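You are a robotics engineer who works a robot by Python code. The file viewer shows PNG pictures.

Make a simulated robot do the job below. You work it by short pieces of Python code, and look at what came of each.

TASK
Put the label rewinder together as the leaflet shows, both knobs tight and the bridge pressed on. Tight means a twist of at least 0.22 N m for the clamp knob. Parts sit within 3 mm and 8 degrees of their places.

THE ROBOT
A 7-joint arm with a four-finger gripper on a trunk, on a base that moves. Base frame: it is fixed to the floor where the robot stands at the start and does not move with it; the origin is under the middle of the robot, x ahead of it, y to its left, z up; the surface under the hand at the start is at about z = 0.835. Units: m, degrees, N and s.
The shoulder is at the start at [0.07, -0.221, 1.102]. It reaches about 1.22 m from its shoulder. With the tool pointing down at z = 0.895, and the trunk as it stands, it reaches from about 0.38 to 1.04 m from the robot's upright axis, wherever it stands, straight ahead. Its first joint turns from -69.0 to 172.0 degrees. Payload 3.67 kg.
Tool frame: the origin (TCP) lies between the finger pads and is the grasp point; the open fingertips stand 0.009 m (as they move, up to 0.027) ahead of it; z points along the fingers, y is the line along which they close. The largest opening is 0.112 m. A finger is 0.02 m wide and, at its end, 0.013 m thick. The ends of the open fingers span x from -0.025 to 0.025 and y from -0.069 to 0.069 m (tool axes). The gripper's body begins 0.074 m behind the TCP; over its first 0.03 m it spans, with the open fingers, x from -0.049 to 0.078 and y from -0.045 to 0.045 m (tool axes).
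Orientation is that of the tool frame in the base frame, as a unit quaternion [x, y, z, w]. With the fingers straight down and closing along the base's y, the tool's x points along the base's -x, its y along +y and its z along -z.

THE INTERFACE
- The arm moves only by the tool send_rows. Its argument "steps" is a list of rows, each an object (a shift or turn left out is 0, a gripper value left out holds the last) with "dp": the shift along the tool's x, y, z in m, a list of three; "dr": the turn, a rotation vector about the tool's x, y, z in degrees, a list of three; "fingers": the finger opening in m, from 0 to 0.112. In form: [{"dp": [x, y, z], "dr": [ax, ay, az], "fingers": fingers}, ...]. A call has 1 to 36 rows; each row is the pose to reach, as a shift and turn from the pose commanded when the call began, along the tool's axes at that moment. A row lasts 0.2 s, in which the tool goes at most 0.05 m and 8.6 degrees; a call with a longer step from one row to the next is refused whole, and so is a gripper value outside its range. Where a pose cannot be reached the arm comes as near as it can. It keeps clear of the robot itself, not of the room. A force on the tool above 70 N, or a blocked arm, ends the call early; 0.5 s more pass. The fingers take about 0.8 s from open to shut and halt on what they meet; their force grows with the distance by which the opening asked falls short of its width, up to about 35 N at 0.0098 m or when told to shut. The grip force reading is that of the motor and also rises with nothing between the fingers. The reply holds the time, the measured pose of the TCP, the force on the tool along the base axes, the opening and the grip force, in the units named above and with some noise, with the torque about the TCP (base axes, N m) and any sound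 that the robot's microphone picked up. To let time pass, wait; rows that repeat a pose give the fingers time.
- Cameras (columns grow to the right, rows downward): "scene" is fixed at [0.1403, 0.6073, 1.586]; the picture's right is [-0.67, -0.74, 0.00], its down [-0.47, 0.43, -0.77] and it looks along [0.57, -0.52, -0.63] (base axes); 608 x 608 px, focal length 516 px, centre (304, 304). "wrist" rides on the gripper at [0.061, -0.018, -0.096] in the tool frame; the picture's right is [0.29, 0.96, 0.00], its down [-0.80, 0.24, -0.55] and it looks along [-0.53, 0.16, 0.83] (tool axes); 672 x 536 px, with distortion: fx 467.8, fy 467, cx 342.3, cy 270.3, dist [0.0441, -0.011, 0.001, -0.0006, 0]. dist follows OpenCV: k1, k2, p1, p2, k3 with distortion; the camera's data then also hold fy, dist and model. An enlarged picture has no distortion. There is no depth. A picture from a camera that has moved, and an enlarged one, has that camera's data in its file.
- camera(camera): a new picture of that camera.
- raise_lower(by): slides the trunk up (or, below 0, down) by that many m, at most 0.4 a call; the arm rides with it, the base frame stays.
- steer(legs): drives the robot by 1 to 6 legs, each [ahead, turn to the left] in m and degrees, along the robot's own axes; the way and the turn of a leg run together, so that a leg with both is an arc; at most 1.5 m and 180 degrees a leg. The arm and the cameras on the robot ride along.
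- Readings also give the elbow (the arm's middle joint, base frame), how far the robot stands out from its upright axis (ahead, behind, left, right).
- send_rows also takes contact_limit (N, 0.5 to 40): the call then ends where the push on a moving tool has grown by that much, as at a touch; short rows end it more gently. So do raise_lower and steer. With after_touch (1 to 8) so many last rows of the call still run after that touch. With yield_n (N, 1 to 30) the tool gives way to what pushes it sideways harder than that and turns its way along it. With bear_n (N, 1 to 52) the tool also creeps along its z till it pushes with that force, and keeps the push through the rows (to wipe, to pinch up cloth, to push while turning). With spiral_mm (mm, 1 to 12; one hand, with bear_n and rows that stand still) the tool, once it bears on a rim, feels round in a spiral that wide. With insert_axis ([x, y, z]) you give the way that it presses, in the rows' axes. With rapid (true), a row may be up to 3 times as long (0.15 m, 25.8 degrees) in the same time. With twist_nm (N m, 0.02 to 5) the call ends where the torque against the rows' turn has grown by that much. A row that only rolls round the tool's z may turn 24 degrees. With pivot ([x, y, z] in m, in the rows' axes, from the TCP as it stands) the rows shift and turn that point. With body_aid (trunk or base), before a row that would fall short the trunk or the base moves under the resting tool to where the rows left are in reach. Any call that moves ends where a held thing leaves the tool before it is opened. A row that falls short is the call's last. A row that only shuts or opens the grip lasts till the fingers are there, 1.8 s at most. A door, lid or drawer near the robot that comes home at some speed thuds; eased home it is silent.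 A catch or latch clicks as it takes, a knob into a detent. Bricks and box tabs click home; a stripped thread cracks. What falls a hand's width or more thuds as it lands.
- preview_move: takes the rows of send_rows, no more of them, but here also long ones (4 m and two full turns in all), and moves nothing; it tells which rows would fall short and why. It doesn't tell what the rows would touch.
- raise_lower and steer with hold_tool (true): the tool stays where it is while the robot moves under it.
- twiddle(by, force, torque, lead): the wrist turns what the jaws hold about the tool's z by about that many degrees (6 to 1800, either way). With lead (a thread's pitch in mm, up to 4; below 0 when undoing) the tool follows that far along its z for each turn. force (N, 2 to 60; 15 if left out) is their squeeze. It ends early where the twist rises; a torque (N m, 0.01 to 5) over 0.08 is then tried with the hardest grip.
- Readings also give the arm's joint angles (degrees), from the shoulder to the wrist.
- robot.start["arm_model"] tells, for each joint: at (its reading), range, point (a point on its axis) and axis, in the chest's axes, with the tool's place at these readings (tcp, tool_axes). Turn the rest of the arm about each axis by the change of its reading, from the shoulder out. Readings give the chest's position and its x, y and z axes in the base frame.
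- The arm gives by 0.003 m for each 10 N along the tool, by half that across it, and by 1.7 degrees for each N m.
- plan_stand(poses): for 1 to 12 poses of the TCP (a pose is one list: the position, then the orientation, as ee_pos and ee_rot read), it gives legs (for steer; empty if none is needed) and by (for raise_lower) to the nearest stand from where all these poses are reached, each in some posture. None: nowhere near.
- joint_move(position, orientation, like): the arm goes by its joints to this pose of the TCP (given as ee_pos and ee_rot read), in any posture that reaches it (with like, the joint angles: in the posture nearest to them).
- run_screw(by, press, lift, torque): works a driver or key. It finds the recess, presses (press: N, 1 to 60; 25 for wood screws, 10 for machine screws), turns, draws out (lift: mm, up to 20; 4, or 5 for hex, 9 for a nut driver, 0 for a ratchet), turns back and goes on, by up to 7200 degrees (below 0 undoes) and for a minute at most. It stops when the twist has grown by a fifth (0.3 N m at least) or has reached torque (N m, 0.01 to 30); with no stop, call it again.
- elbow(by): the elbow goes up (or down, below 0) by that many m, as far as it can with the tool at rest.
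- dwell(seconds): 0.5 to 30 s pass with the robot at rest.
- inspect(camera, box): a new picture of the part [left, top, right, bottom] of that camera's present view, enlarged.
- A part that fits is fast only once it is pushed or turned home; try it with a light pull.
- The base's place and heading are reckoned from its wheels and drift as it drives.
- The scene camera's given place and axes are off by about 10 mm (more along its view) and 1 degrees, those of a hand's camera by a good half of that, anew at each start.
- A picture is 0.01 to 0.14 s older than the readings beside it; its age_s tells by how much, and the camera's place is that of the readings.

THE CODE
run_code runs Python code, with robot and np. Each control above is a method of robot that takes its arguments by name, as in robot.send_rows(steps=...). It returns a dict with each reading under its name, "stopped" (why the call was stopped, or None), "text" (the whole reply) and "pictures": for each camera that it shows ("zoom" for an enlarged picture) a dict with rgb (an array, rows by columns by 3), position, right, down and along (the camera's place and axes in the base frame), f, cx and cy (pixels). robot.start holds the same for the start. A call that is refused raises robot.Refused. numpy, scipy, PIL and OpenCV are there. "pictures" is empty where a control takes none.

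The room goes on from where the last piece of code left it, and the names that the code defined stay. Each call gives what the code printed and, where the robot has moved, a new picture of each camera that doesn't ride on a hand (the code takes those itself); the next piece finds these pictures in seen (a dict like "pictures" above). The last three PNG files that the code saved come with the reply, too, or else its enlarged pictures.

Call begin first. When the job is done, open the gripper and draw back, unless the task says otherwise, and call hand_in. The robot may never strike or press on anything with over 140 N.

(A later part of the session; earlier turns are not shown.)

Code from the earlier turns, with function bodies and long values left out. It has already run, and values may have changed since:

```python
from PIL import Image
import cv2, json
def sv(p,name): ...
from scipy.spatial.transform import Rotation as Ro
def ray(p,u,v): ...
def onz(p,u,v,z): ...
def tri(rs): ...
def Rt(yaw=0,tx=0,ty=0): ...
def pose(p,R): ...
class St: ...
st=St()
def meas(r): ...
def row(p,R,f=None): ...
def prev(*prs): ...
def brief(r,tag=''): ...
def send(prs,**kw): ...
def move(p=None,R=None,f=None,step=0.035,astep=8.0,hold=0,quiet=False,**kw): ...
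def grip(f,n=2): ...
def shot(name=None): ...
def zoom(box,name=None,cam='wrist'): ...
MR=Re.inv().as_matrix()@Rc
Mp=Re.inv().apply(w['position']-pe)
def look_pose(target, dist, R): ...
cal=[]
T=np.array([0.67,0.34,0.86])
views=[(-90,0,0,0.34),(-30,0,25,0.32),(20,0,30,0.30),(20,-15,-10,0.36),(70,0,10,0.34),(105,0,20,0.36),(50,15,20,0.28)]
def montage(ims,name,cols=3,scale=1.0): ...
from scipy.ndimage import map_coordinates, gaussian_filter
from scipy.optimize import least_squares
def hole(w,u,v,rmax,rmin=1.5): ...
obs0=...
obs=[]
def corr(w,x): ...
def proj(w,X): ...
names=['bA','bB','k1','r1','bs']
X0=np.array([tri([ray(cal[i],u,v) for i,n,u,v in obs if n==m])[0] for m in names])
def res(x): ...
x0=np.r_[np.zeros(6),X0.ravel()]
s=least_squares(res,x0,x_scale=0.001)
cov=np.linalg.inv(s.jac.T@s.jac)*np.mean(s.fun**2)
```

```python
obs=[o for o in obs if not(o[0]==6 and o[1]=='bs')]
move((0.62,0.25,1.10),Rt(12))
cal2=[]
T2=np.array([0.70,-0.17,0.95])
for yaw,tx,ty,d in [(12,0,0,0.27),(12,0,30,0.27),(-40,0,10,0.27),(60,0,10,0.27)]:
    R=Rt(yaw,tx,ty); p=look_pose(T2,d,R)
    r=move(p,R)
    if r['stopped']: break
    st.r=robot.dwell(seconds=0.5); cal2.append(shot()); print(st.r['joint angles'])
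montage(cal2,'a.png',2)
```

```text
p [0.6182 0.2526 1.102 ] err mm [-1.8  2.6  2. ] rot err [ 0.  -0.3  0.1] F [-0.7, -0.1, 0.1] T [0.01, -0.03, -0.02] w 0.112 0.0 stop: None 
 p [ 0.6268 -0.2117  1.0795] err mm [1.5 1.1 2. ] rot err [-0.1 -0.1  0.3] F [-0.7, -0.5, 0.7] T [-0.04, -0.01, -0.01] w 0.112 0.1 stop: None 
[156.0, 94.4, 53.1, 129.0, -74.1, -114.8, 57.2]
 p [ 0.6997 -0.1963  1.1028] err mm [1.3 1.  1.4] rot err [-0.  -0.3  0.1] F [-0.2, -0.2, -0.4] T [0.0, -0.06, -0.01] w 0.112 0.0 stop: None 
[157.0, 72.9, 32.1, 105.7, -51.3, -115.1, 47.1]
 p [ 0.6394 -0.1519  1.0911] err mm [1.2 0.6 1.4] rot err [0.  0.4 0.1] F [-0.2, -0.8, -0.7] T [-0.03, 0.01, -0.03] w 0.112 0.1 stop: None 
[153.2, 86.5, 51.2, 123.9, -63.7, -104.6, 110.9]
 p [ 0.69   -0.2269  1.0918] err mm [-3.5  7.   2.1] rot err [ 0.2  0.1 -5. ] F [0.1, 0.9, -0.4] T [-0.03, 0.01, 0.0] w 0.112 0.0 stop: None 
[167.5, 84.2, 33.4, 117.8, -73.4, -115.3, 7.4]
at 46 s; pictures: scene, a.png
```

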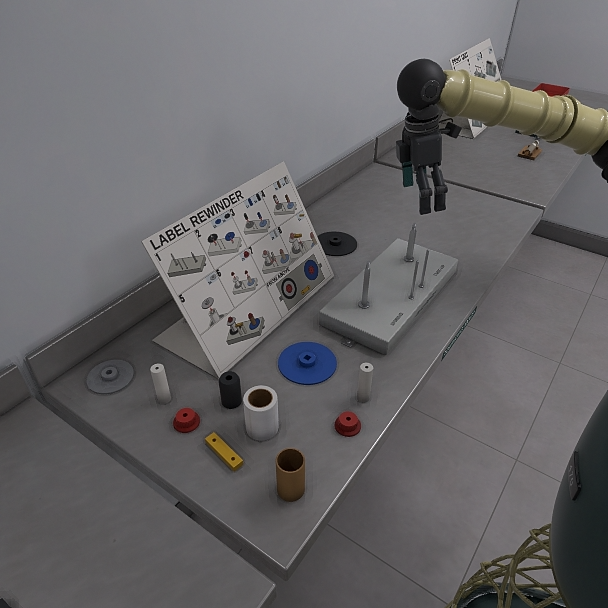

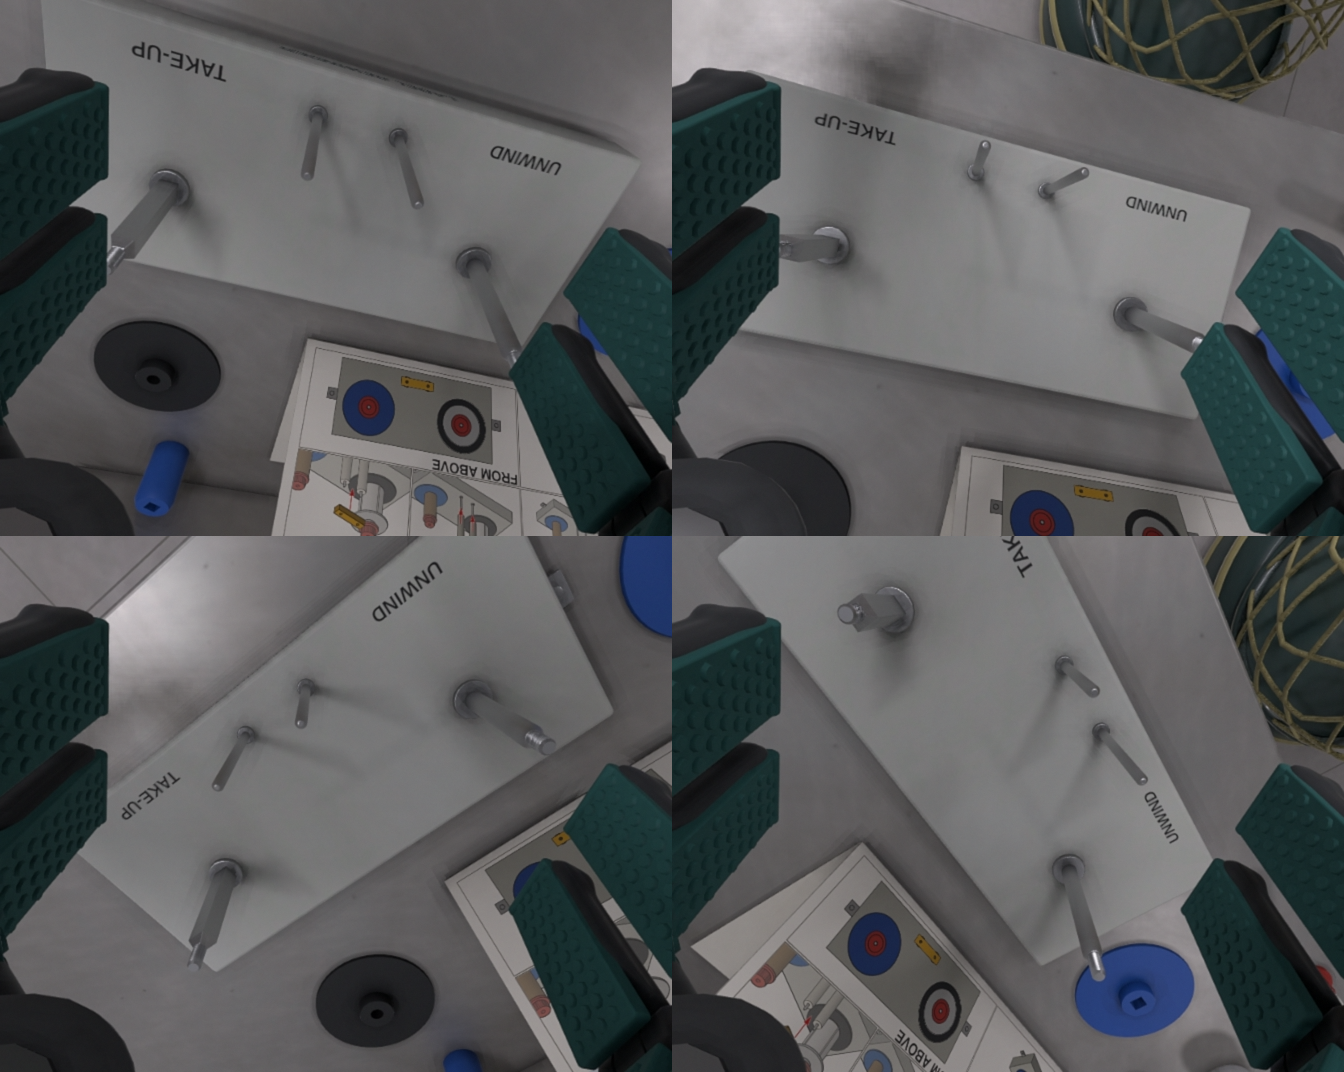

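```python
print(st.r['elbow'],st.r['chest position'])
r=robot.raise_lower(by=0.12); st.p,st.R=meas(r); print(r['text'])
r=robot.elbow(by=0.4); st.p,st.R=meas(r); print(r['text'])
```

```text
[0.4672, -0.5813, 1.172] [0.0005, -0.0003, 1.11]
time: 47.8
ee_pos: [0.6919, -0.227, 1.2111]
ee_rot: [-0.459, 0.884, -0.038, -0.077]
ft_force: [-0.4, -0.5, -1.0]
wrist_torque: [0.03, 0.01, 0.0]
gripper_width: 0.112
finger_force: 0.1
joint angles: [170.4, 83.8, 30.3, 117.8, -73.1, -114.9, 7.2]
elbow: [0.4644, -0.5836, 1.2963]
trunk travel left (down, up): [-0.677, 0.163]
robot x, y, heading: [-0.001, -0.0013, 29.8]
stands out: [0.584, 0.28, 0.3, 0.823]
chest position: [0.0003, -0.0015, 1.2266]
chest axes: [[0.8693, 0.4943, -0.0004], [-0.4943, 0.8693, 0.0012], [0.0009, -0.0009, 1.0]]
time: 48.2
ee_pos: [0.6917, -0.2269, 1.2115]
ee_rot: [-0.459, 0.884, -0.038, -0.077]
ft_force: [-0.1, 0.0, -0.2]
wrist_torque: [-0.02, 0.03, -0.02]
gripper_width: 0.112
finger_force: 0.0
joint angles: [170.4, 83.7, 30.3, 117.8, -73.1, -114.9, 7.2]
elbow: [0.4614, -0.5855, 1.2973]
out of reach, approached as far as the arm can: row 1
trunk travel left (down, up): [-0.677, 0.163]
robot x, y, heading: [-0.001, -0.0013, 29.8]
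stands out: [0.584, 0.28, 0.3, 0.823]
chest position: [-0.0, -0.0013, 1.2266]
chest axes: [[0.8693, 0.4943, -0.0002], [-0.4943, 0.8693, 0.0009], [0.0007, -0.0007, 1.0]]
at 48 s; pictures: scene
```

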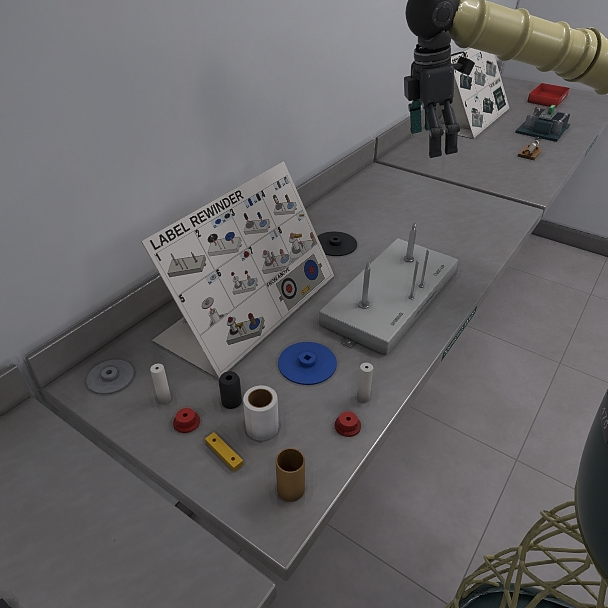

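```python
AM=robot.start['arm_model']; q0=np.array(AM['at']); RG=np.array(AM['range'],float); PT=np.array(AM['point']); AX=np.array(AM['axis']); AX/=np.linalg.norm(AX,axis=1)[:,None]
TA=np.array(AM['tool_axes']).T
def fk(q,cp,cR):
    R=np.eye(3);t=np.zeros(3); el=None
    for i in range(7):
        if i==3: el=R@PT[3]+t
        Ri=Ro.from_rotvec(AX[i]*np.radians(q[i]-q0[i])).as_matrix()
        t=t+R@(PT[i]-Ri@PT[i]); R=R@Ri
    return cp+cR@(R@np.array(AM['tcp'])+t),Ro.from_matrix(cR@R@TA),cp+cR@el
cp=np.array(r['chest position']); cR=np.array(r['chest axes']).T
a=fk(r['joint angles'],cp,cR); print(a[0],a[1].as_quat(),a[2],r['ee_pos'],r['ee_rot'])
def ik(p,R,cp,cR,qi=(140,30,30,100,-30,-70,20),w=0.002):
    mid=RG.mean(1); half=(RG[:,1]-RG[:,0])/2
    def f(q):
        a,b,e=fk(q,cp,cR)
        return np.r_[(a-p)*10,(b*R.inv()).as_rotvec()*3,w*10*((q-mid)/half)**5]
    s=least_squares(f,np.array(qi,float),bounds=(RG[:,0],RG[:,1]),x_scale=30)
    a,b,e=fk(s.x,cp,cR); return s.x,np.linalg.norm(a-p),np.min(half-abs(s.x-mid)),e
for hz in (1.10,1.23,1.33):
    print('trunk',hz)
    for n,p in dict(take_hi=(0.74,-0.26,1.1),take_lo=(0.74,-0.26,0.9),unw_hi=(0.69,-0.067,1.1),pin=(0.65,-0.2,1.08),bs=(1.08,-0.187,0.89),grey=(0.908,0.426,0.86),rol2=(0.536,0.096,0.9),rol2h=(0.536,0.096,1.1)).items():
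        q,e,m,el=ik(np.array(p),Rt(12),np.array([0,0,hz]),cR); print(' ',n,np.round(q),round(e,4),round(m),np.round(el,2))
```

```text
[ 0.6903 -0.2273  1.2113] [-0.4595  0.8839 -0.0392 -0.077 ] [ 0.4627 -0.5852  1.2952] [0.6917, -0.2269, 1.2115] [-0.459, 0.884, -0.038, -0.077]
trunk 1.1
  take_hi [ 123.   90.   83.  112.  -79. -114.   42.] 0.0 1 [ 0.46 -0.59  1.12]
  take_lo [138.   2. -49. 118.  49. -41. -64.] 0.0 25 [ 0.51 -0.01  1.47]
  unw_hi [143.  72.  57. 119. -68. -98.  62.] 0.0 17 [ 0.53 -0.51  1.24]
  pin [ 115.   91.   92.  126.  -74. -112.   56.] 0.0 3 [ 0.45 -0.6   1.11]
  bs [119.  20. -29.  58.  19. -62. -23.] 0.0 43 [ 0.65 -0.11  1.31]
  grey [104.   9.  48.  49. -52. -72.  46.] 0.0 32 [0.64 0.05 1.2 ]
  rol2 [124.  52.  55. 136. -81. -71.  93.] 0.0 8 [ 0.62 -0.35  1.27]
  rol2h [136.  53.  67. 129. -60. -86.  87.] 0.0 15 [ 0.58 -0.38  1.33]
trunk 1.23
  take_hi [142.  -2. -53. 117.  44. -48. -60.] 0.0 21 [0.47 0.   1.62]
  take_lo [129.  10. -41. 117.  60. -30. -73.] 0.0 27 [ 0.59 -0.05  1.53]
  unw_hi [133.  75.  53. 124. -79. -89.  63.] 0.0 20 [ 0.53 -0.52  1.33]
  pin [ 90.  95. 100. 130. -84. -97.  53.] 0.0 14 [ 0.42 -0.62  1.24]
  bs [112.  26. -17.  56.   9. -54. -18.] 0.0 49 [ 0.67 -0.15  1.37]
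  grey [ 93.   9.  56.  45. -63. -69.  47.] 0.0 32 [0.65 0.05 1.24]
  rol2 [116.  47.  45. 134. -95. -60.  99.] 0.0 10 [ 0.65 -0.3   1.37]
  rol2h [128.  54.  60. 135. -73. -77.  91.] 0.0 9 [ 0.61 -0.37  1.42]
trunk 1.33
  take_hi [136.   3. -47. 118.  51. -39. -66.] 0.0 26 [ 0.53 -0.02  1.68]
  take_lo [121.  17. -34. 113.  67. -22. -79.] 0.0 31 [ 0.63 -0.09  1.56]
  unw_hi [126.  75.  49. 125. -87. -80.  64.] 0.0 19 [ 0.54 -0.52  1.4 ]
  pin [141.   1. -39. 131.  55. -28. -68.] 0.0 13 [ 0.49 -0.02  1.72]
  bs [103.  33.  -2.  50.  -6. -50. -11.] 0.0 48 [ 0.69 -0.19  1.39]
  grey [ 83.   7.  63.  36. -71. -68.  45.] 0.0 30 [0.63 0.07 1.25]
  rol2 [107.  42.  39. 130.  74.  52. -75.] 0.0 14 [ 0.67 -0.25  1.42]
  rol2h [122.  51.  53. 136. -84. -68.  95.] 0.0 8 [ 0.63 -0.34  1.49]
at 48 s; pictures: none, as the robot has not moved
```

```python
r=move((0.68,-0.22,1.12),Rt(12)); print(r['joint angles'],r['elbow'])
r=robot.raise_lower(by=0.09,hold_tool=True); st.p,st.R=meas(r); print(r['joint angles'],r['elbow'],r['chest position'],r['ee_pos'])
r=move((0.72,-0.26,1.06),Rt(12)); print(r['joint angles'],r['elbow'],r['chest position'])
st.r=robot.dwell(seconds=0.5); w=shot('a.png'); cal2.append(w)
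```

```text
p [ 0.6794 -0.2188  1.1203] err mm [-0.6  1.2  0.3] rot err [ 0.  -0.1 -0.1] F [0.1, 0.1, 0.1] T [0.0, -0.01, -0.03] w 0.112 0.1 stop: None 
[152.9, 96.5, 44.8, 125.7, -84.5, -107.6, 50.3] [0.4322, -0.6086, 1.195]
[148.6, 99.9, 39.4, 127.1, -92.3, -101.1, 48.6] [0.4165, -0.615, 1.2486] [0.0002, -0.0012, 1.3226] [0.6798, -0.22, 1.1194]
 p [ 0.7176 -0.2599  1.0614] err mm [-2.4  0.1  1.4] rot err [0.1 0.  0.1] F [0.5, 0.0, -0.1] T [-0.03, -0.01, 0.02] w 0.112 0.0 stop: None 
[145.2, 102.3, 37.2, 120.8, -97.8, -96.6, 40.6] [0.3974, -0.6171, 1.2314] [-0.0002, -0.001, 1.3227]
at 54 s; pictures: scene, a.png
```

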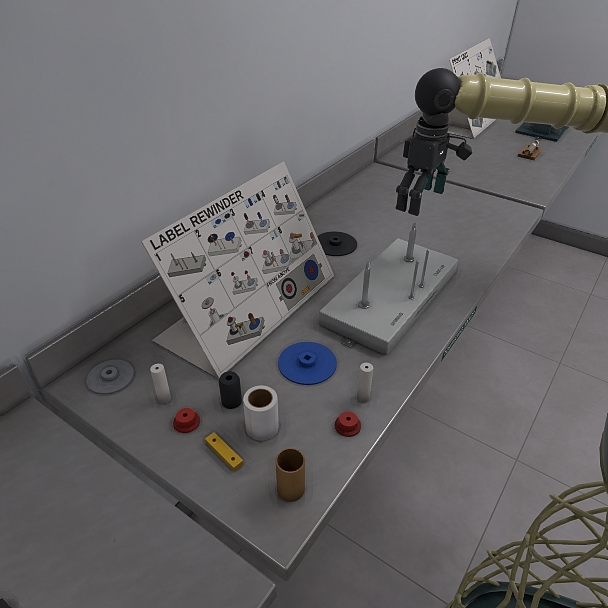

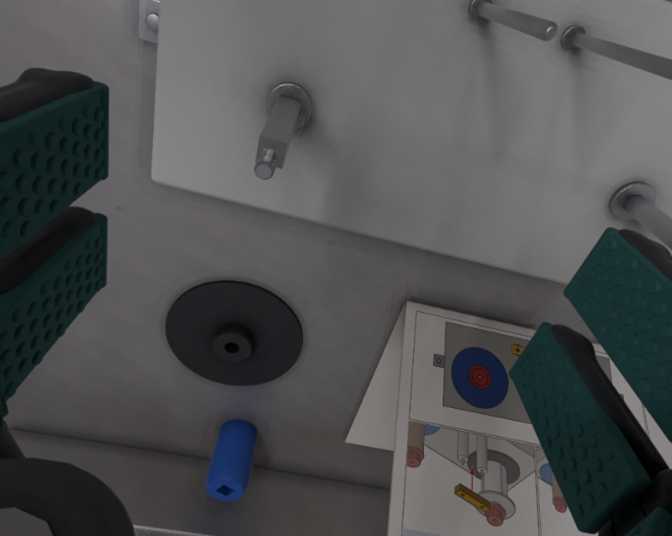

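```python
XC=s.x[:6].copy()
def C(w): return corr(w,XC)
pts=dict(tk=[(2,(196,966-536)),(3,(847-672,614-536)),(4,(264,171))],
 un=[(2,(547,747-536)),(3,(1099-672,975-536))],
 pA=[(0,(418,205)),(1,(1085-672,172)),(2,(301,724-536)),(3,(1143-672,780-536))],
 pB=[(0,(307,175)),(1,(987-672,145)),(2,(217,786-536)),(3,(1095-672,692-536)),(4,(551,31))],
 blk=[(0,(153,379)),(2,(377,1013-536)),(4,(231,348))],
 bsl=[(0,(151,507)),(4,(225,490))],
 tkb=[(0,(170,186)),(1,(830-672,245)),(4,(289,104))],
 unb=[(0,(473,262)),(1,(1130-672,313)),(2,(472,699-536))])
L={}
for n,l in pts.items():
    L[n],e=tri([ray(C(cal2[i]),*uv) for i,uv in l]); print(n,L[n],np.round(np.array(e)*1000,1))
def zat(X,half,name=None):
    w=robot.camera(camera='wrist')['pictures']['wrist']
    u,v=proj(C(w),X)[0]
    u=np.clip(u,half,672-half); v=np.clip(v,half,536-half)
    return zoom([u-half,v-half,u+half,v+half],name)
ztk=[]
for yaw in (12,-40,-90,60,100):
    R=Rt(yaw); p=L['tk']+[0,0,0.03]-R.apply([-0.012,0,0])*0
    r=move(p,R,hold=1)
    if r['stopped']: break
    st.r=robot.dwell(seconds=0.5); print(r['joint angles']); ztk.append(zat(L['tk']-[0,0,0.008],56))
montage(ztk,'a.png',3)
```

```text
tk [ 0.741  -0.285   0.9752] [0.5 0.6 0.6]
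un [ 0.6926 -0.0709  0.9901] [0.6 0.6]
pA [ 0.6393 -0.1685  0.9741] [0.3 0.9 0.4 0.7]
pB [ 0.6504 -0.219   0.9734] [0.6 1.2 0.3 0.7 0.4]
blk [ 0.9534 -0.2434  0.853 ] [1.4 1.3 0.2]
bsl [ 1.0716 -0.1935  0.902 ] [0. 0.]
tkb [ 0.7399 -0.2843  0.8744] [0.1 0.1 0.3]
unb [ 0.6919 -0.0708  0.8789] [0.8 0.1 0.8]
 p [ 0.742  -0.2835  1.0053] err mm [1.  1.5 0.1] rot err [0.  0.  0.1] F [0.2, -0.2, 0.2] T [0.01, 0.0, 0.01] w 0.112 0.1 stop: None 
[144.3, 102.7, 32.2, 116.4, -101.3, -90.9, 36.7]
 p [ 0.7418 -0.2845  1.0061] err mm [0.8 0.5 0.9] rot err [-0.1  0.1  0.1] F [-0.5, 0.4, -0.9] T [0.0, 0.0, 0.01] w 0.112 0.1 stop: None 
[146.4, 103.8, 30.8, 116.1, -101.9, -92.1, 88.0]
 p [ 0.7402 -0.2839  1.0066] err mm [-0.8  1.1  1.4] rot err [-0.4 -0.1 -0. ] F [0.7, -0.1, -0.5] T [0.01, -0.01, -0.03] w 0.112 0.0 stop: None 
[146.6, 104.1, 30.6, 116.4, -102.5, -92.3, 138.3]
 p [ 0.7405 -0.2844  1.007 ] err mm [-0.5  0.6  1.8] rot err [-0.1  0.1  0. ] F [-0.8, 0.6, -0.5] T [0.02, -0.01, -0.02] w 0.112 0.0 stop: None 
[138.3, 101.5, 37.1, 116.3, -100.0, -89.3, -11.4]
 p [ 0.741  -0.2839  1.0062] err mm [0.  1.1 1. ] rot err [-0.2 -0.   0.1] F [-0.3, 0.0, 0.2] T [0.04, 0.02, 0.02] w 0.112 0.1 stop: None 
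[135.6, 100.6, 39.0, 116.4, -99.7, -88.2, -51.1]
at 69 s; pictures: scene
```

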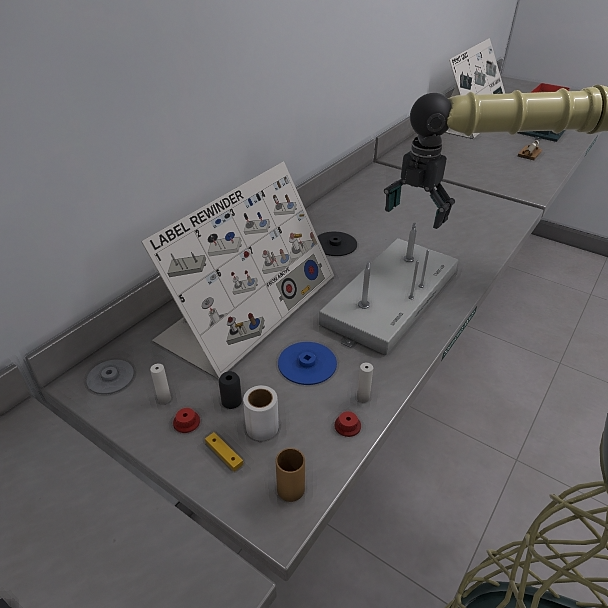

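View /workdir/runs/start0/a.png

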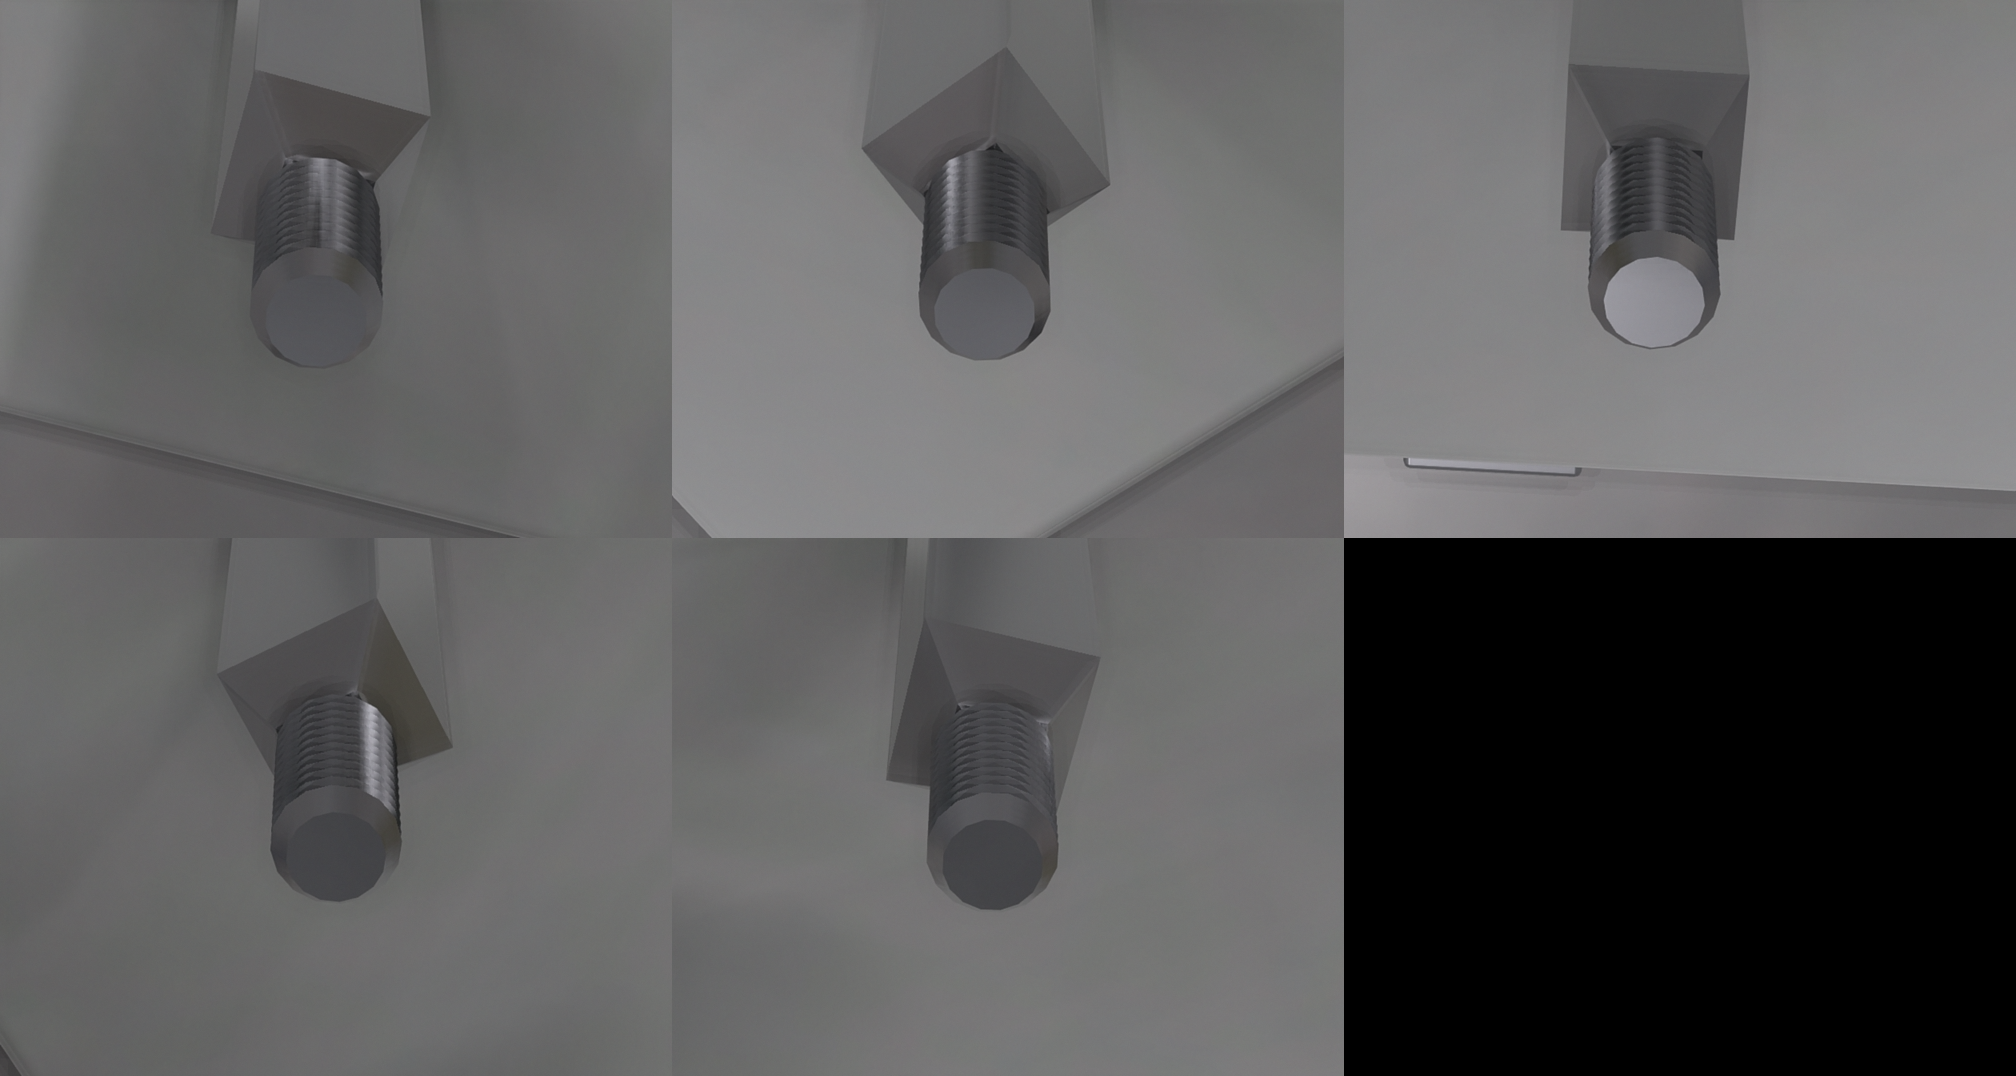

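```python
for yaw,tx,ty in ((60,0,20),(12,15,-10),(-40,-15,15)):
    R=Rt(yaw,tx,ty); p=L['tk']+R.apply([0,0,-0.045])
    r=move(p,R,hold=1)
    if r['stopped']: break
    st.r=robot.dwell(seconds=0.5); print(r['joint angles']); ztk.append(zat(L['tk']-[0,0,0.008],56))
montage(ztk[5:],'a.png',2)
r=move(L['tk']+[-0.02,0.0,0.06],Rt(12))
zl=zoom([0,60,300,300],'b.png'); zr=zoom([420,200,672,400],'c.png')
```

```text
p [ 0.7489 -0.272   1.0177] err mm [ 0.2 -0.3  0.2] rot err [-0.2 -0.   0.1] F [-0.3, 0.3, 0.1] T [-0.01, 0.01, 0.02] w 0.112 0.1 stop: None 
[131.3, 83.4, 33.8, 111.4, -93.2, -94.5, -4.3]
 p [ 0.7303 -0.2743  1.0191] err mm [-0.7  1.   1.1] rot err [-0.1 -0.  -0. ] F [0.1, -0.3, -0.5] T [0.02, 0.03, 0.01] w 0.112 0.1 stop: None 
[137.0, 99.9, 35.6, 125.6, -118.0, -92.3, 47.1]
 p [ 0.7419 -0.302   1.0182] err mm [-0.5 -0.8  1.1] rot err [-0.1  0.   0. ] F [0.0, -0.4, -0.6] T [0.01, -0.01, -0.06] w 0.112 0.0 stop: None 
[146.7, 114.4, 39.7, 111.3, -89.5, -89.9, 76.2]
 p [ 0.7211 -0.2839  1.0364] err mm [0.1 1.1 1.2] rot err [-0.5 -0.  -0.1] F [-0.4, 0.5, 0.1] T [-0.01, 0.0, 0.06] w 0.112 0.1 stop: None
at 79 s; pictures: scene, a.png, b.png, c.png
```

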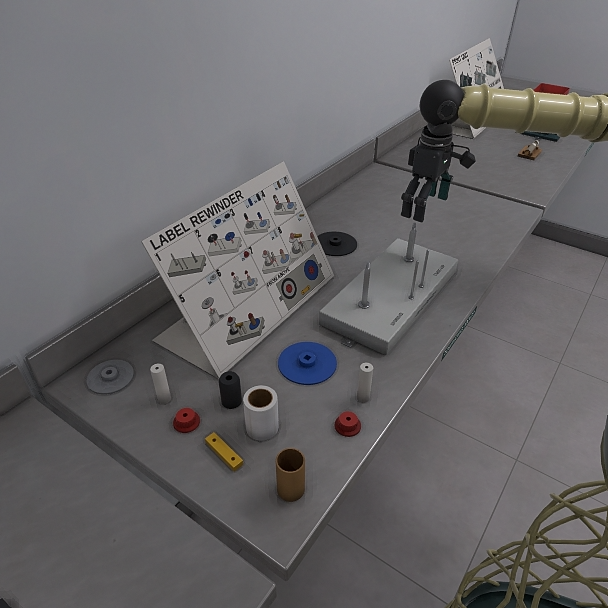

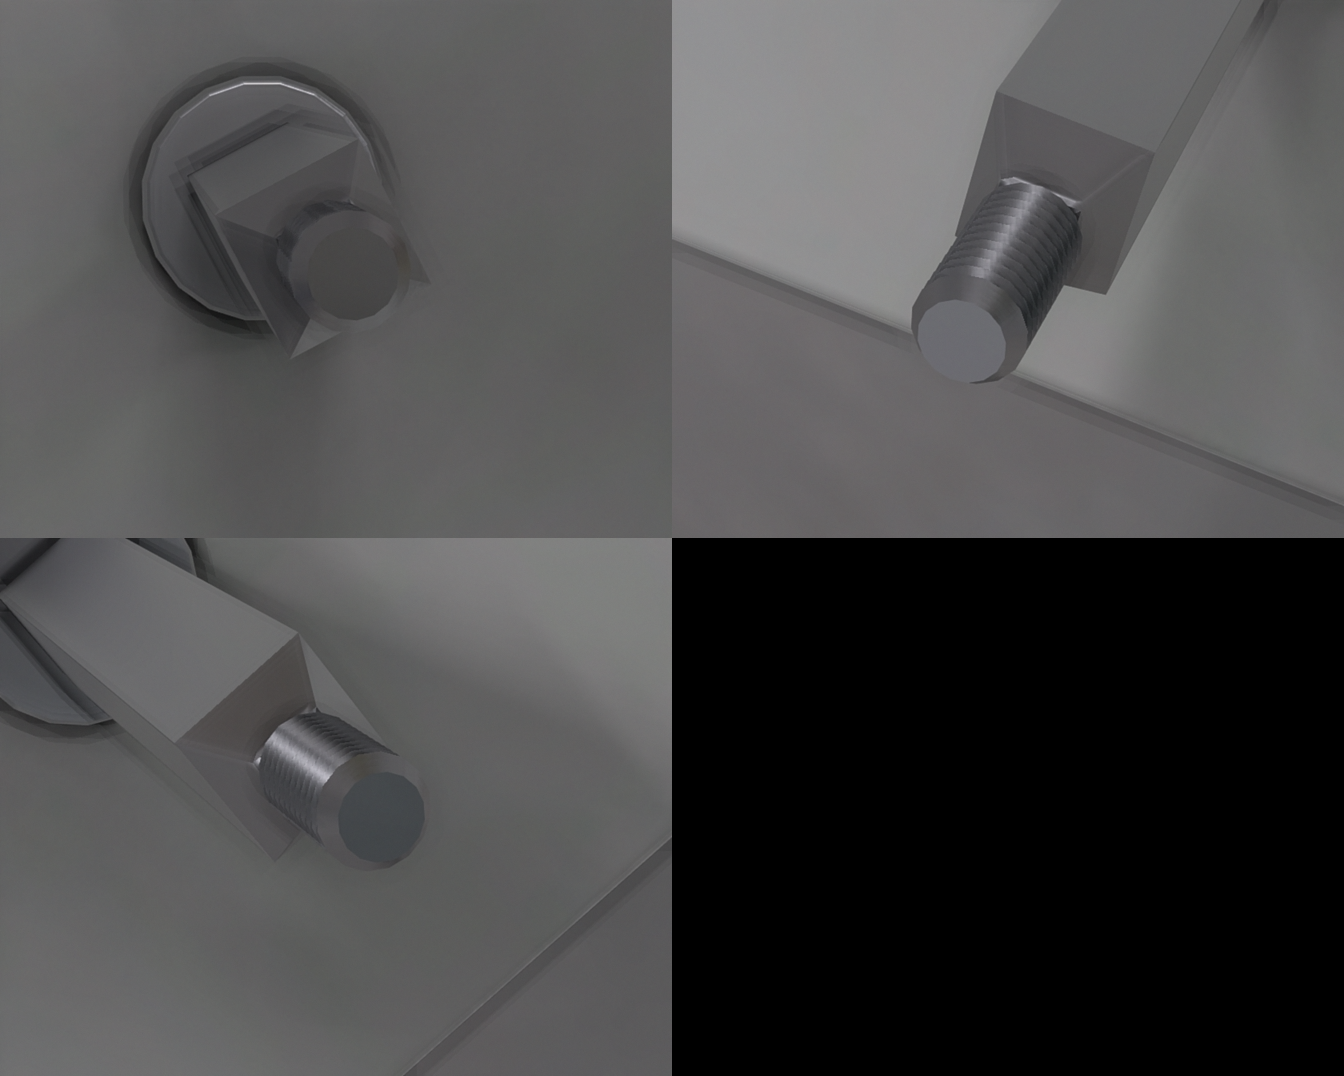

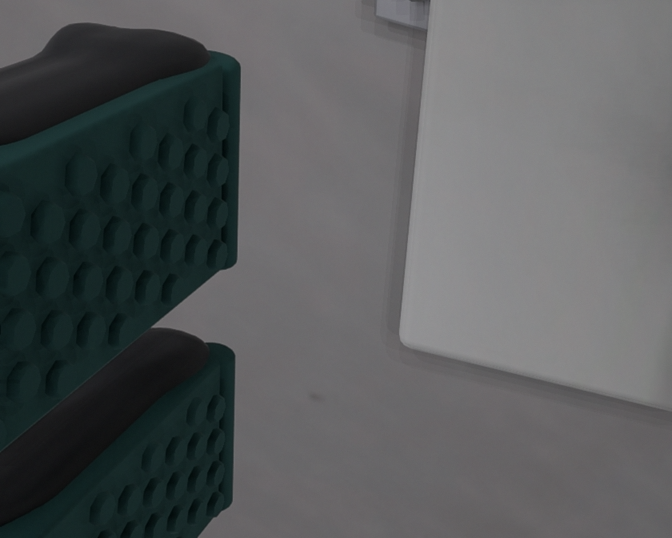

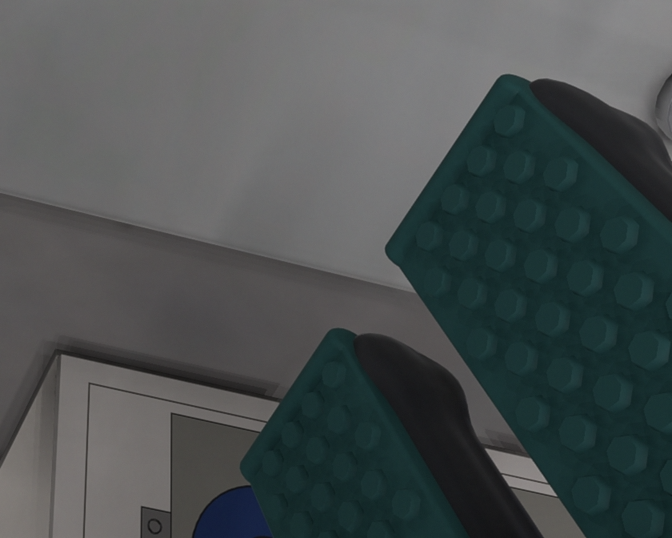

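```python
tko=[((315,320),[(256,70),(430,117),(212,233)]),((312,313),[(334,47),(190,148),(438,184)]),((310,302),[(225,64),(405,74),(217,229),(390,239)]),((336,319),[(377,60),(217,137),(453,209)]),((320,327),[(253,81),(428,119),(214,242)]),
((353,277),[(356,139),(217,213),(291,358),(431,283)]),((289,341),[(327,91),(483,152),(435,294),(283,236)]),((381,279),[(300,95),(175,204),(276,322)])]
def sq(c,z,h,a): return np.array([[c[0]+h*np.sqrt(2)*np.cos(a+np.pi/4+k*np.pi/2),c[1]+h*np.sqrt(2)*np.sin(a+np.pi/4+k*np.pi/2),z] for k in range(4)])
allv=cal+ztk; nv=len(allv)
def shifted(w,d):
    o=dict(w); o['position']=w['position']+d; return o
def res2(x):
    X=x[6:21].reshape(-1,3); t=x[21:27]; D=x[27:].reshape(-1,3)
    cs=[shifted(corr(c,x[:6]),D[i]) for i,c in enumerate(allv)]
    out=[(proj(cs[i],X[names.index(n)])[0]-(u,v))/0.3 for i,n,u,v in obs]
    Q=sq(t[:2],t[3],t[4],t[5])
    for k,(tip,cn) in enumerate(tko):
        c=cs[10+k]; out.append((proj(c,t[:3])[0]-tip)/1.2); pq=proj(c,Q)
        for uv in cn:
            d=pq-uv; out.append(d[np.argmin((d**2).sum(1))]/1.2)
    out.append(D.ravel()/0.0005); out.append(x[:3]/0.005); out.append(x[3:6]/0.01)
    return np.concatenate(out)
x0=np.r_[s.x,L['tk'],L['tk'][2]-0.019,0.006,np.radians(12),np.zeros(3*nv)]
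s2=least_squares(res2,x0,x_scale=0.001); print('rms',np.sqrt(np.mean(s2.fun**2)))
cov=np.linalg.inv(s2.jac.T@s2.jac)
print(s2.x[:3]*1000,np.degrees(s2.x[3:6]),np.sqrt(np.diag(cov))[:6]*1000); print(s2.x[6:21].reshape(-1,3)); print(s2.x[21:26],np.degrees(s2.x[26])); print(np.round(s2.x[27:].reshape(-1,3)*1000,2))
XC=s2.x[:6].copy()
# mount from many views
ms=[(v['ee'][1].inv().apply(v['position']-v['ee'][0]),(v['ee'][1].inv()*Ro.from_matrix(np.array([v['right'],v['down'],v['along']]).T))) for v in allv]
Mp=np.mean([m[0] for m in ms],0); MR=Ro.concatenate([m[1] for m in ms]).mean().as_matrix(); print(Mp,np.std([m[0] for m in ms],0),MR)
def intool(w):
    o=dict(w); o['position']=Mp; o['right'],o['down'],o['along']=MR.T; return C(o)
for nm,z,uvs in (('l',zl,[(240,62),(236,268),(234,350),(232,508)]),('r',zr,[(502,74),(384,252),(333,327),(239,468)])):
    for uv in uvs: print(nm,onz(intool(z),*uv,0.009)*1000)
```

```text
rms 0.6681977768621367
[ 0.6365 -0.4355  7.581 ] [ 0.4449 -0.634   0.2432] [0.2715 0.4483 1.9919 1.222  0.9912 2.2114]
[[0.5815 0.3657 0.8484]
 [0.6332 0.3681 0.8484]
 [0.7065 0.3791 0.8564]
 [0.7806 0.381  0.9193]
 [0.6931 0.2894 0.8989]]
[ 0.7405 -0.2844  0.9772  0.9556  0.0059] 12.937962841183518
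[[-0.06  0.57 -0.48]
 [-0.75  0.14 -0.74]
 [ 0.23 -0.02  0.64]
 [-0.26 -0.27  0.57]
 [ 0.05  0.13  0.69]
 [ 0.3  -1.22 -0.24]
 [-0.4   0.58 -0.25]
 [ 1.04  0.51  0.44]
 [-0.14  0.1  -0.04]
 [ 0.   -0.53 -0.58]
 [-0.59  0.54  0.5 ]
 [ 0.43  0.57 -0.28]
 [ 0.58 -0.6  -0.05]
 [ 0.5   0.44  0.11]
 [-0.37  0.12  0.32]
 [ 0.42 -0.3   0.16]
 [-0.7  -0.47 -0.58]
 [-0.27 -0.3  -0.18]]
[ 0.0607 -0.0186 -0.0961] [0.0009 0.001  0.0005] [[ 0.2879 -0.7974 -0.5304]
 [ 0.9577  0.2399  0.1591]
 [ 0.0004 -0.5537  0.8327]]
l [ 23.9833 -56.1727   9.    ]
l [  3.5847 -56.1722   9.    ]
l [ -5.9041 -56.2131   9.    ]
l [-26.9298 -56.0985   9.    ]
r [24.3197 56.5519  9.    ]
r [ 4.2544 56.7483  9.    ]
r [-5.4374 56.7202  9.    ]
r [-26.0003  56.8559   9.    ]
at 79 s; pictures: none, as the robot has not moved
```

```python
for v,m,d in zip(allv,ms,s2.x[27:].reshape(-1,3)):
    Rv=Ro.from_matrix(np.array([v['right'],v['down'],v['along']]).T@MR.T)
    print(np.round((v['position']-Rv.apply(Mp)-v['ee'][0])*1000,1), np.round((Rv*v['ee'][1].inv()).as_rotvec(degrees=True),2), np.round(d*1000,1))
for i in range(4):
    r=robot.dwell(seconds=0.5); c=robot.camera(camera='wrist'); print(r['ee_pos'],c['pictures']['wrist']['position'],c['pictures']['wrist']['along'],r['chest position'],list(c.keys()))
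```

```text
[-0.1 -1.4  0.9] [-0.03  0.14 -0.1 ] [-0.1  0.6 -0.5]
[ 1.9 -0.4  0.3] [ 0.07  0.07 -0.06] [-0.8  0.1 -0.7]
[ 1.2 -0.1 -1.3] [-0.    0.03  0.  ] [ 0.2 -0.   0.6]
[ 1.7 -0.2 -0.3] [ 0.04  0.04 -0.04] [-0.3 -0.3  0.6]
[-0.2 -0.2  0.2] [-0.02 -0.04 -0.14] [0.  0.1 0.7]
[ 0.  -0.1  0.3] [ 0.13 -0.02  0.11] [ 0.3 -1.2 -0.2]
[ 0.5 -0.8  0.4] [ 0.06 -0.06  0.08] [-0.4  0.6 -0.3]
[-2.4  0.1 -0.6] [-0.04 -0.   -0.11] [1.  0.5 0.4]
[0.6 0.  0.2] [-0.08 -0.06 -0.01] [-0.1  0.1 -0. ]
[1.  0.7 0.3] [ 0.02 -0.03 -0.02] [ 0.  -0.5 -0.6]
[ 0.5 -0.9 -0.5] [-0.08 -0.13  0.09] [-0.6  0.5  0.5]
[-1.1 -0.3  0.1] [0.05 0.03 0.07] [ 0.4  0.6 -0.3]
[-0.6 -0.2  0.1] [ 0.02 -0.04 -0.13] [ 0.6 -0.6 -0. ]
[-0.5 -1.5 -0.1] [0.1  0.01 0.19] [0.5 0.4 0.1]
[ 0.4 -0.6  0.1] [-0.03  0.03 -0.05] [-0.4  0.1  0.3]
[-1.1  0.3  0.2] [ 0.01 -0.14  0.05] [ 0.4 -0.3  0.2]
[ 1.4 -0.1  0.3] [-0.04 -0.05  0.06] [-0.7 -0.5 -0.6]
[-0.1  1.6  0.1] [-0.02  0.04  0.02] [-0.3 -0.3 -0.2]
[0.7208, -0.2838, 1.0368] [ 0.6642 -0.3157  1.1323] [ 0.488   0.2586 -0.8337] [0.0012, 0.0, 1.3272] ['stopped', 'text', 'taken', 'pictures']
[0.7208, -0.2839, 1.0368] [ 0.6642 -0.3158  1.1322] [ 0.488   0.2586 -0.8337] [0.0012, -0.0001, 1.3272] ['stopped', 'text', 'taken', 'pictures']
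[0.7208, -0.2839, 1.0368] [ 0.6642 -0.3158  1.1322] [ 0.488   0.2587 -0.8337] [0.0012, -0.0001, 1.3272] ['stopped', 'text', 'taken', 'pictures']
[0.7208, -0.2839, 1.0368] [ 0.6642 -0.3158  1.1322] [ 0.488   0.2586 -0.8337] [0.0012, -0.0001, 1.3272] ['stopped', 'text', 'taken', 'pictures']
at 81 s; pictures: scene
```

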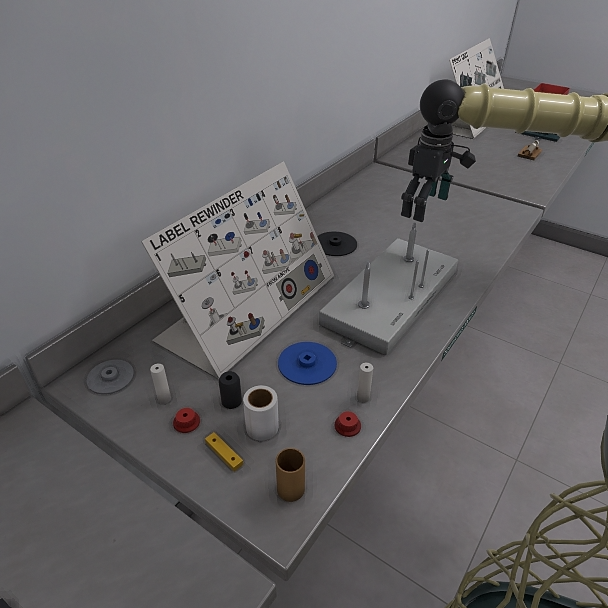

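```python
def mix(w,a,b):
    pe,Re=w['ee']; Rc=Ro.from_matrix(np.array([w['right'],w['down'],w['along']]).T); Rq=Re*Ro.from_matrix(MR)
    Rm=Rc*Ro.from_rotvec(b*(Rc.inv()*Rq).as_rotvec())
    o=dict(w); o['position']=(1-a)*w['position']+a*(pe+Re.apply(Mp)); o['right'],o['down'],o['along']=Rm.as_matrix().T
    return o
allv0=cal+ztk
for a,b in ((0,0),(0.5,0),(1,0),(0.5,0.5),(1,1),(0.7,0.3)):
    allv=[mix(v,a,b) for v in allv0]
    s3=least_squares(res2,s2.x,x_scale=0.001); D=s3.x[27:].reshape(-1,3)*1000
    print(a,b,round(s3.cost,1),'Drms',np.sqrt((D[:10]**2).mean()).round(2),np.sqrt((D[10:]**2).mean()).round(2),s3.x[:3]*1000,np.degrees(s3.x[3:6]),s3.x[21:25])
```

```text
0 0 49.1 Drms 0.5 0.43 [ 0.6365 -0.4355  7.581 ] [ 0.4449 -0.634   0.2432] [ 0.7405 -0.2844  0.9772  0.9556]
0.5 0 36.8 Drms 0.4 0.28 [ 0.6176 -0.6682  6.5125] [ 0.4229 -0.6056  0.1957] [ 0.7406 -0.2843  0.9766  0.9547]
1 0 51.3 Drms 0.57 0.41 [ 0.5964 -0.8979  5.3948] [ 0.4011 -0.577   0.1477] [ 0.7407 -0.2842  0.9759  0.9538]
0.5 0.5 33.7 Drms 0.36 0.27 [ 0.6124 -0.5387  6.3891] [ 0.4541 -0.6065  0.1812] [ 0.7406 -0.2843  0.9766  0.9547]
1 1 46.1 Drms 0.48 0.39 [ 0.5865 -0.6377  5.1434] [ 0.4632 -0.579   0.1193] [ 0.7407 -0.2842  0.976   0.9538]
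0.7 0.3 36.2 Drms 0.4 0.29 [ 0.6062 -0.6828  5.9971] [ 0.4329 -0.5947  0.1678] [ 0.7406 -0.2843  0.9763  0.9543]
at 81 s; pictures: none, as the robot has not moved
```

```python
allv=[mix(v,.5,.5) for v in allv0]; s3=least_squares(res2,s2.x,x_scale=0.001); XC=s3.x[:6].copy(); print(s3.x[6:21].reshape(-1,3),np.degrees(s3.x[26]))
L['tk']=s3.x[21:24].copy(); SQA=np.degrees(s3.x[26])
def C(w): return corr(mix(w,.5,.5),XC)
def intool(w):
    o=dict(w); o['position']=Mp; o['right'],o['down'],o['along']=MR.T; return corr(o,XC)
def settle(t=0.5):
    st.r=robot.dwell(seconds=t); return st.r
def tcp():
    w=shot(); m=mix(w,.5,.5); R=Ro.from_matrix(np.array([m['right'],m['down'],m['along']]).T@MR.T)
    return m['position']-R.apply(Mp),R
def zat(X,half,name=None):
    w=shot()
    u,v=proj(C(w),X)[0]
    u=np.clip(u,half,672-half); v=np.clip(v,half,536-half)
    return zoom([u-half,v-half,u+half,v+half],name)
zp=[];zu=[]
mid=(L['pA']+L['pB'])/2
for yaw in (12,-60,90):
    r=move(mid+[0,0,0.045],Rt(yaw),hold=1); settle(); print(r['joint angles'])
    zp.append(zat(L['pA'],40)); zp.append(zat(L['pB'],40))
move(mid+[0,0,0.07],Rt(60))
for yaw in (90,12,-70):
    r=move(L['un']+[0,0,0.035],Rt(yaw),hold=1); settle(); print(r['joint angles'])
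    zu.append(zat(L['un']-[0,0,0.008],56))
def ov(w,Xs,r=6,col=(255,0,0)):
    im=np.ascontiguousarray(w['rgb']).copy()
    for u,v in proj(C(w),Xs): cv2.drawMarker(im,(int(round(u)),int(round(v))),col,cv2.MARKER_CROSS,r*2,1)
    return im
montage([ov(z,[L['pA'],L['pB']])[119:419,186:486] for z in zp],'a.png',2); montage([ov(z,[L['un']])[:,136:536] for z in zu],'b.png',3)
```

```text
[[0.5808 0.3658 0.848 ]
 [0.6327 0.3683 0.848 ]
 [0.7064 0.3794 0.8561]
 [0.7808 0.3815 0.9193]
 [0.693  0.2894 0.8988]] 12.990848839878309
 p [ 0.6423 -0.1922  1.0194] err mm [-2.6  1.5  0.6] rot err [-0.4 -0.2 -0.3] F [0.6, -0.3, -0.3] T [0.01, -0.01, 0.01] w 0.112 0.1 stop: None 
[141.5, 98.8, 31.0, 131.3, -100.6, -89.1, 54.2]
 p [ 0.6436 -0.1939  1.0209] err mm [-1.3 -0.2  2.1] rot err [-0.3 -0.1  0.1] F [-0.6, -0.1, -0.2] T [0.0, 0.03, -0.01] w 0.112 0.1 stop: None 
[145.2, 100.2, 28.3, 131.1, -101.1, -90.5, 125.3]
 p [ 0.6448 -0.195   1.0195] err mm [-0.1 -1.3  0.7] rot err [-0.2 -0.1  0.3] F [-1.3, 0.6, -0.3] T [0.02, 0.03, -0.02] w 0.112 0.1 stop: None 
[137.2, 98.2, 35.1, 131.2, -100.0, -88.2, -24.5]
 p [ 0.6438 -0.1926  1.0457] err mm [-1.1  1.1  1.9] rot err [-0.1  0.1  0.1] F [-0.2, -1.2, 0.3] T [0.02, 0.0, 0.01] w 0.112 0.0 stop: None 
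 p [ 0.6918 -0.0725  1.0266] err mm [-0.8 -1.6  1.5] rot err [-0.3 -0.2 -0.2] F [0.5, 0.5, 0.1] T [0.02, 0.01, 0.02] w 0.112 0.0 stop: None 
[131.6, 69.8, 31.7, 124.2, -89.3, -67.7, -12.8]
 p [ 0.6928 -0.0682  1.0257] err mm [0.2 2.7 0.6] rot err [-0.3  0.2 -0.3] F [0.2, 1.3, -0.3] T [-0.02, 0.0, -0.01] w 0.112 0.2 stop: None 
[132.2, 69.1, 30.9, 124.0, -88.5, -67.1, 65.1]
 p [ 0.6917 -0.0699  1.0248] err mm [-0.9  1.  -0.3] rot err [-0.2 -0.  -0.2] F [0.0, 0.4, -0.7] T [0.0, 0.02, 0.01] w 0.112 0.1 stop: None 
[132.2, 69.2, 30.6, 124.2, -88.9, -66.9, 147.1]
at 102 s; pictures: scene, a.png, b.png
```

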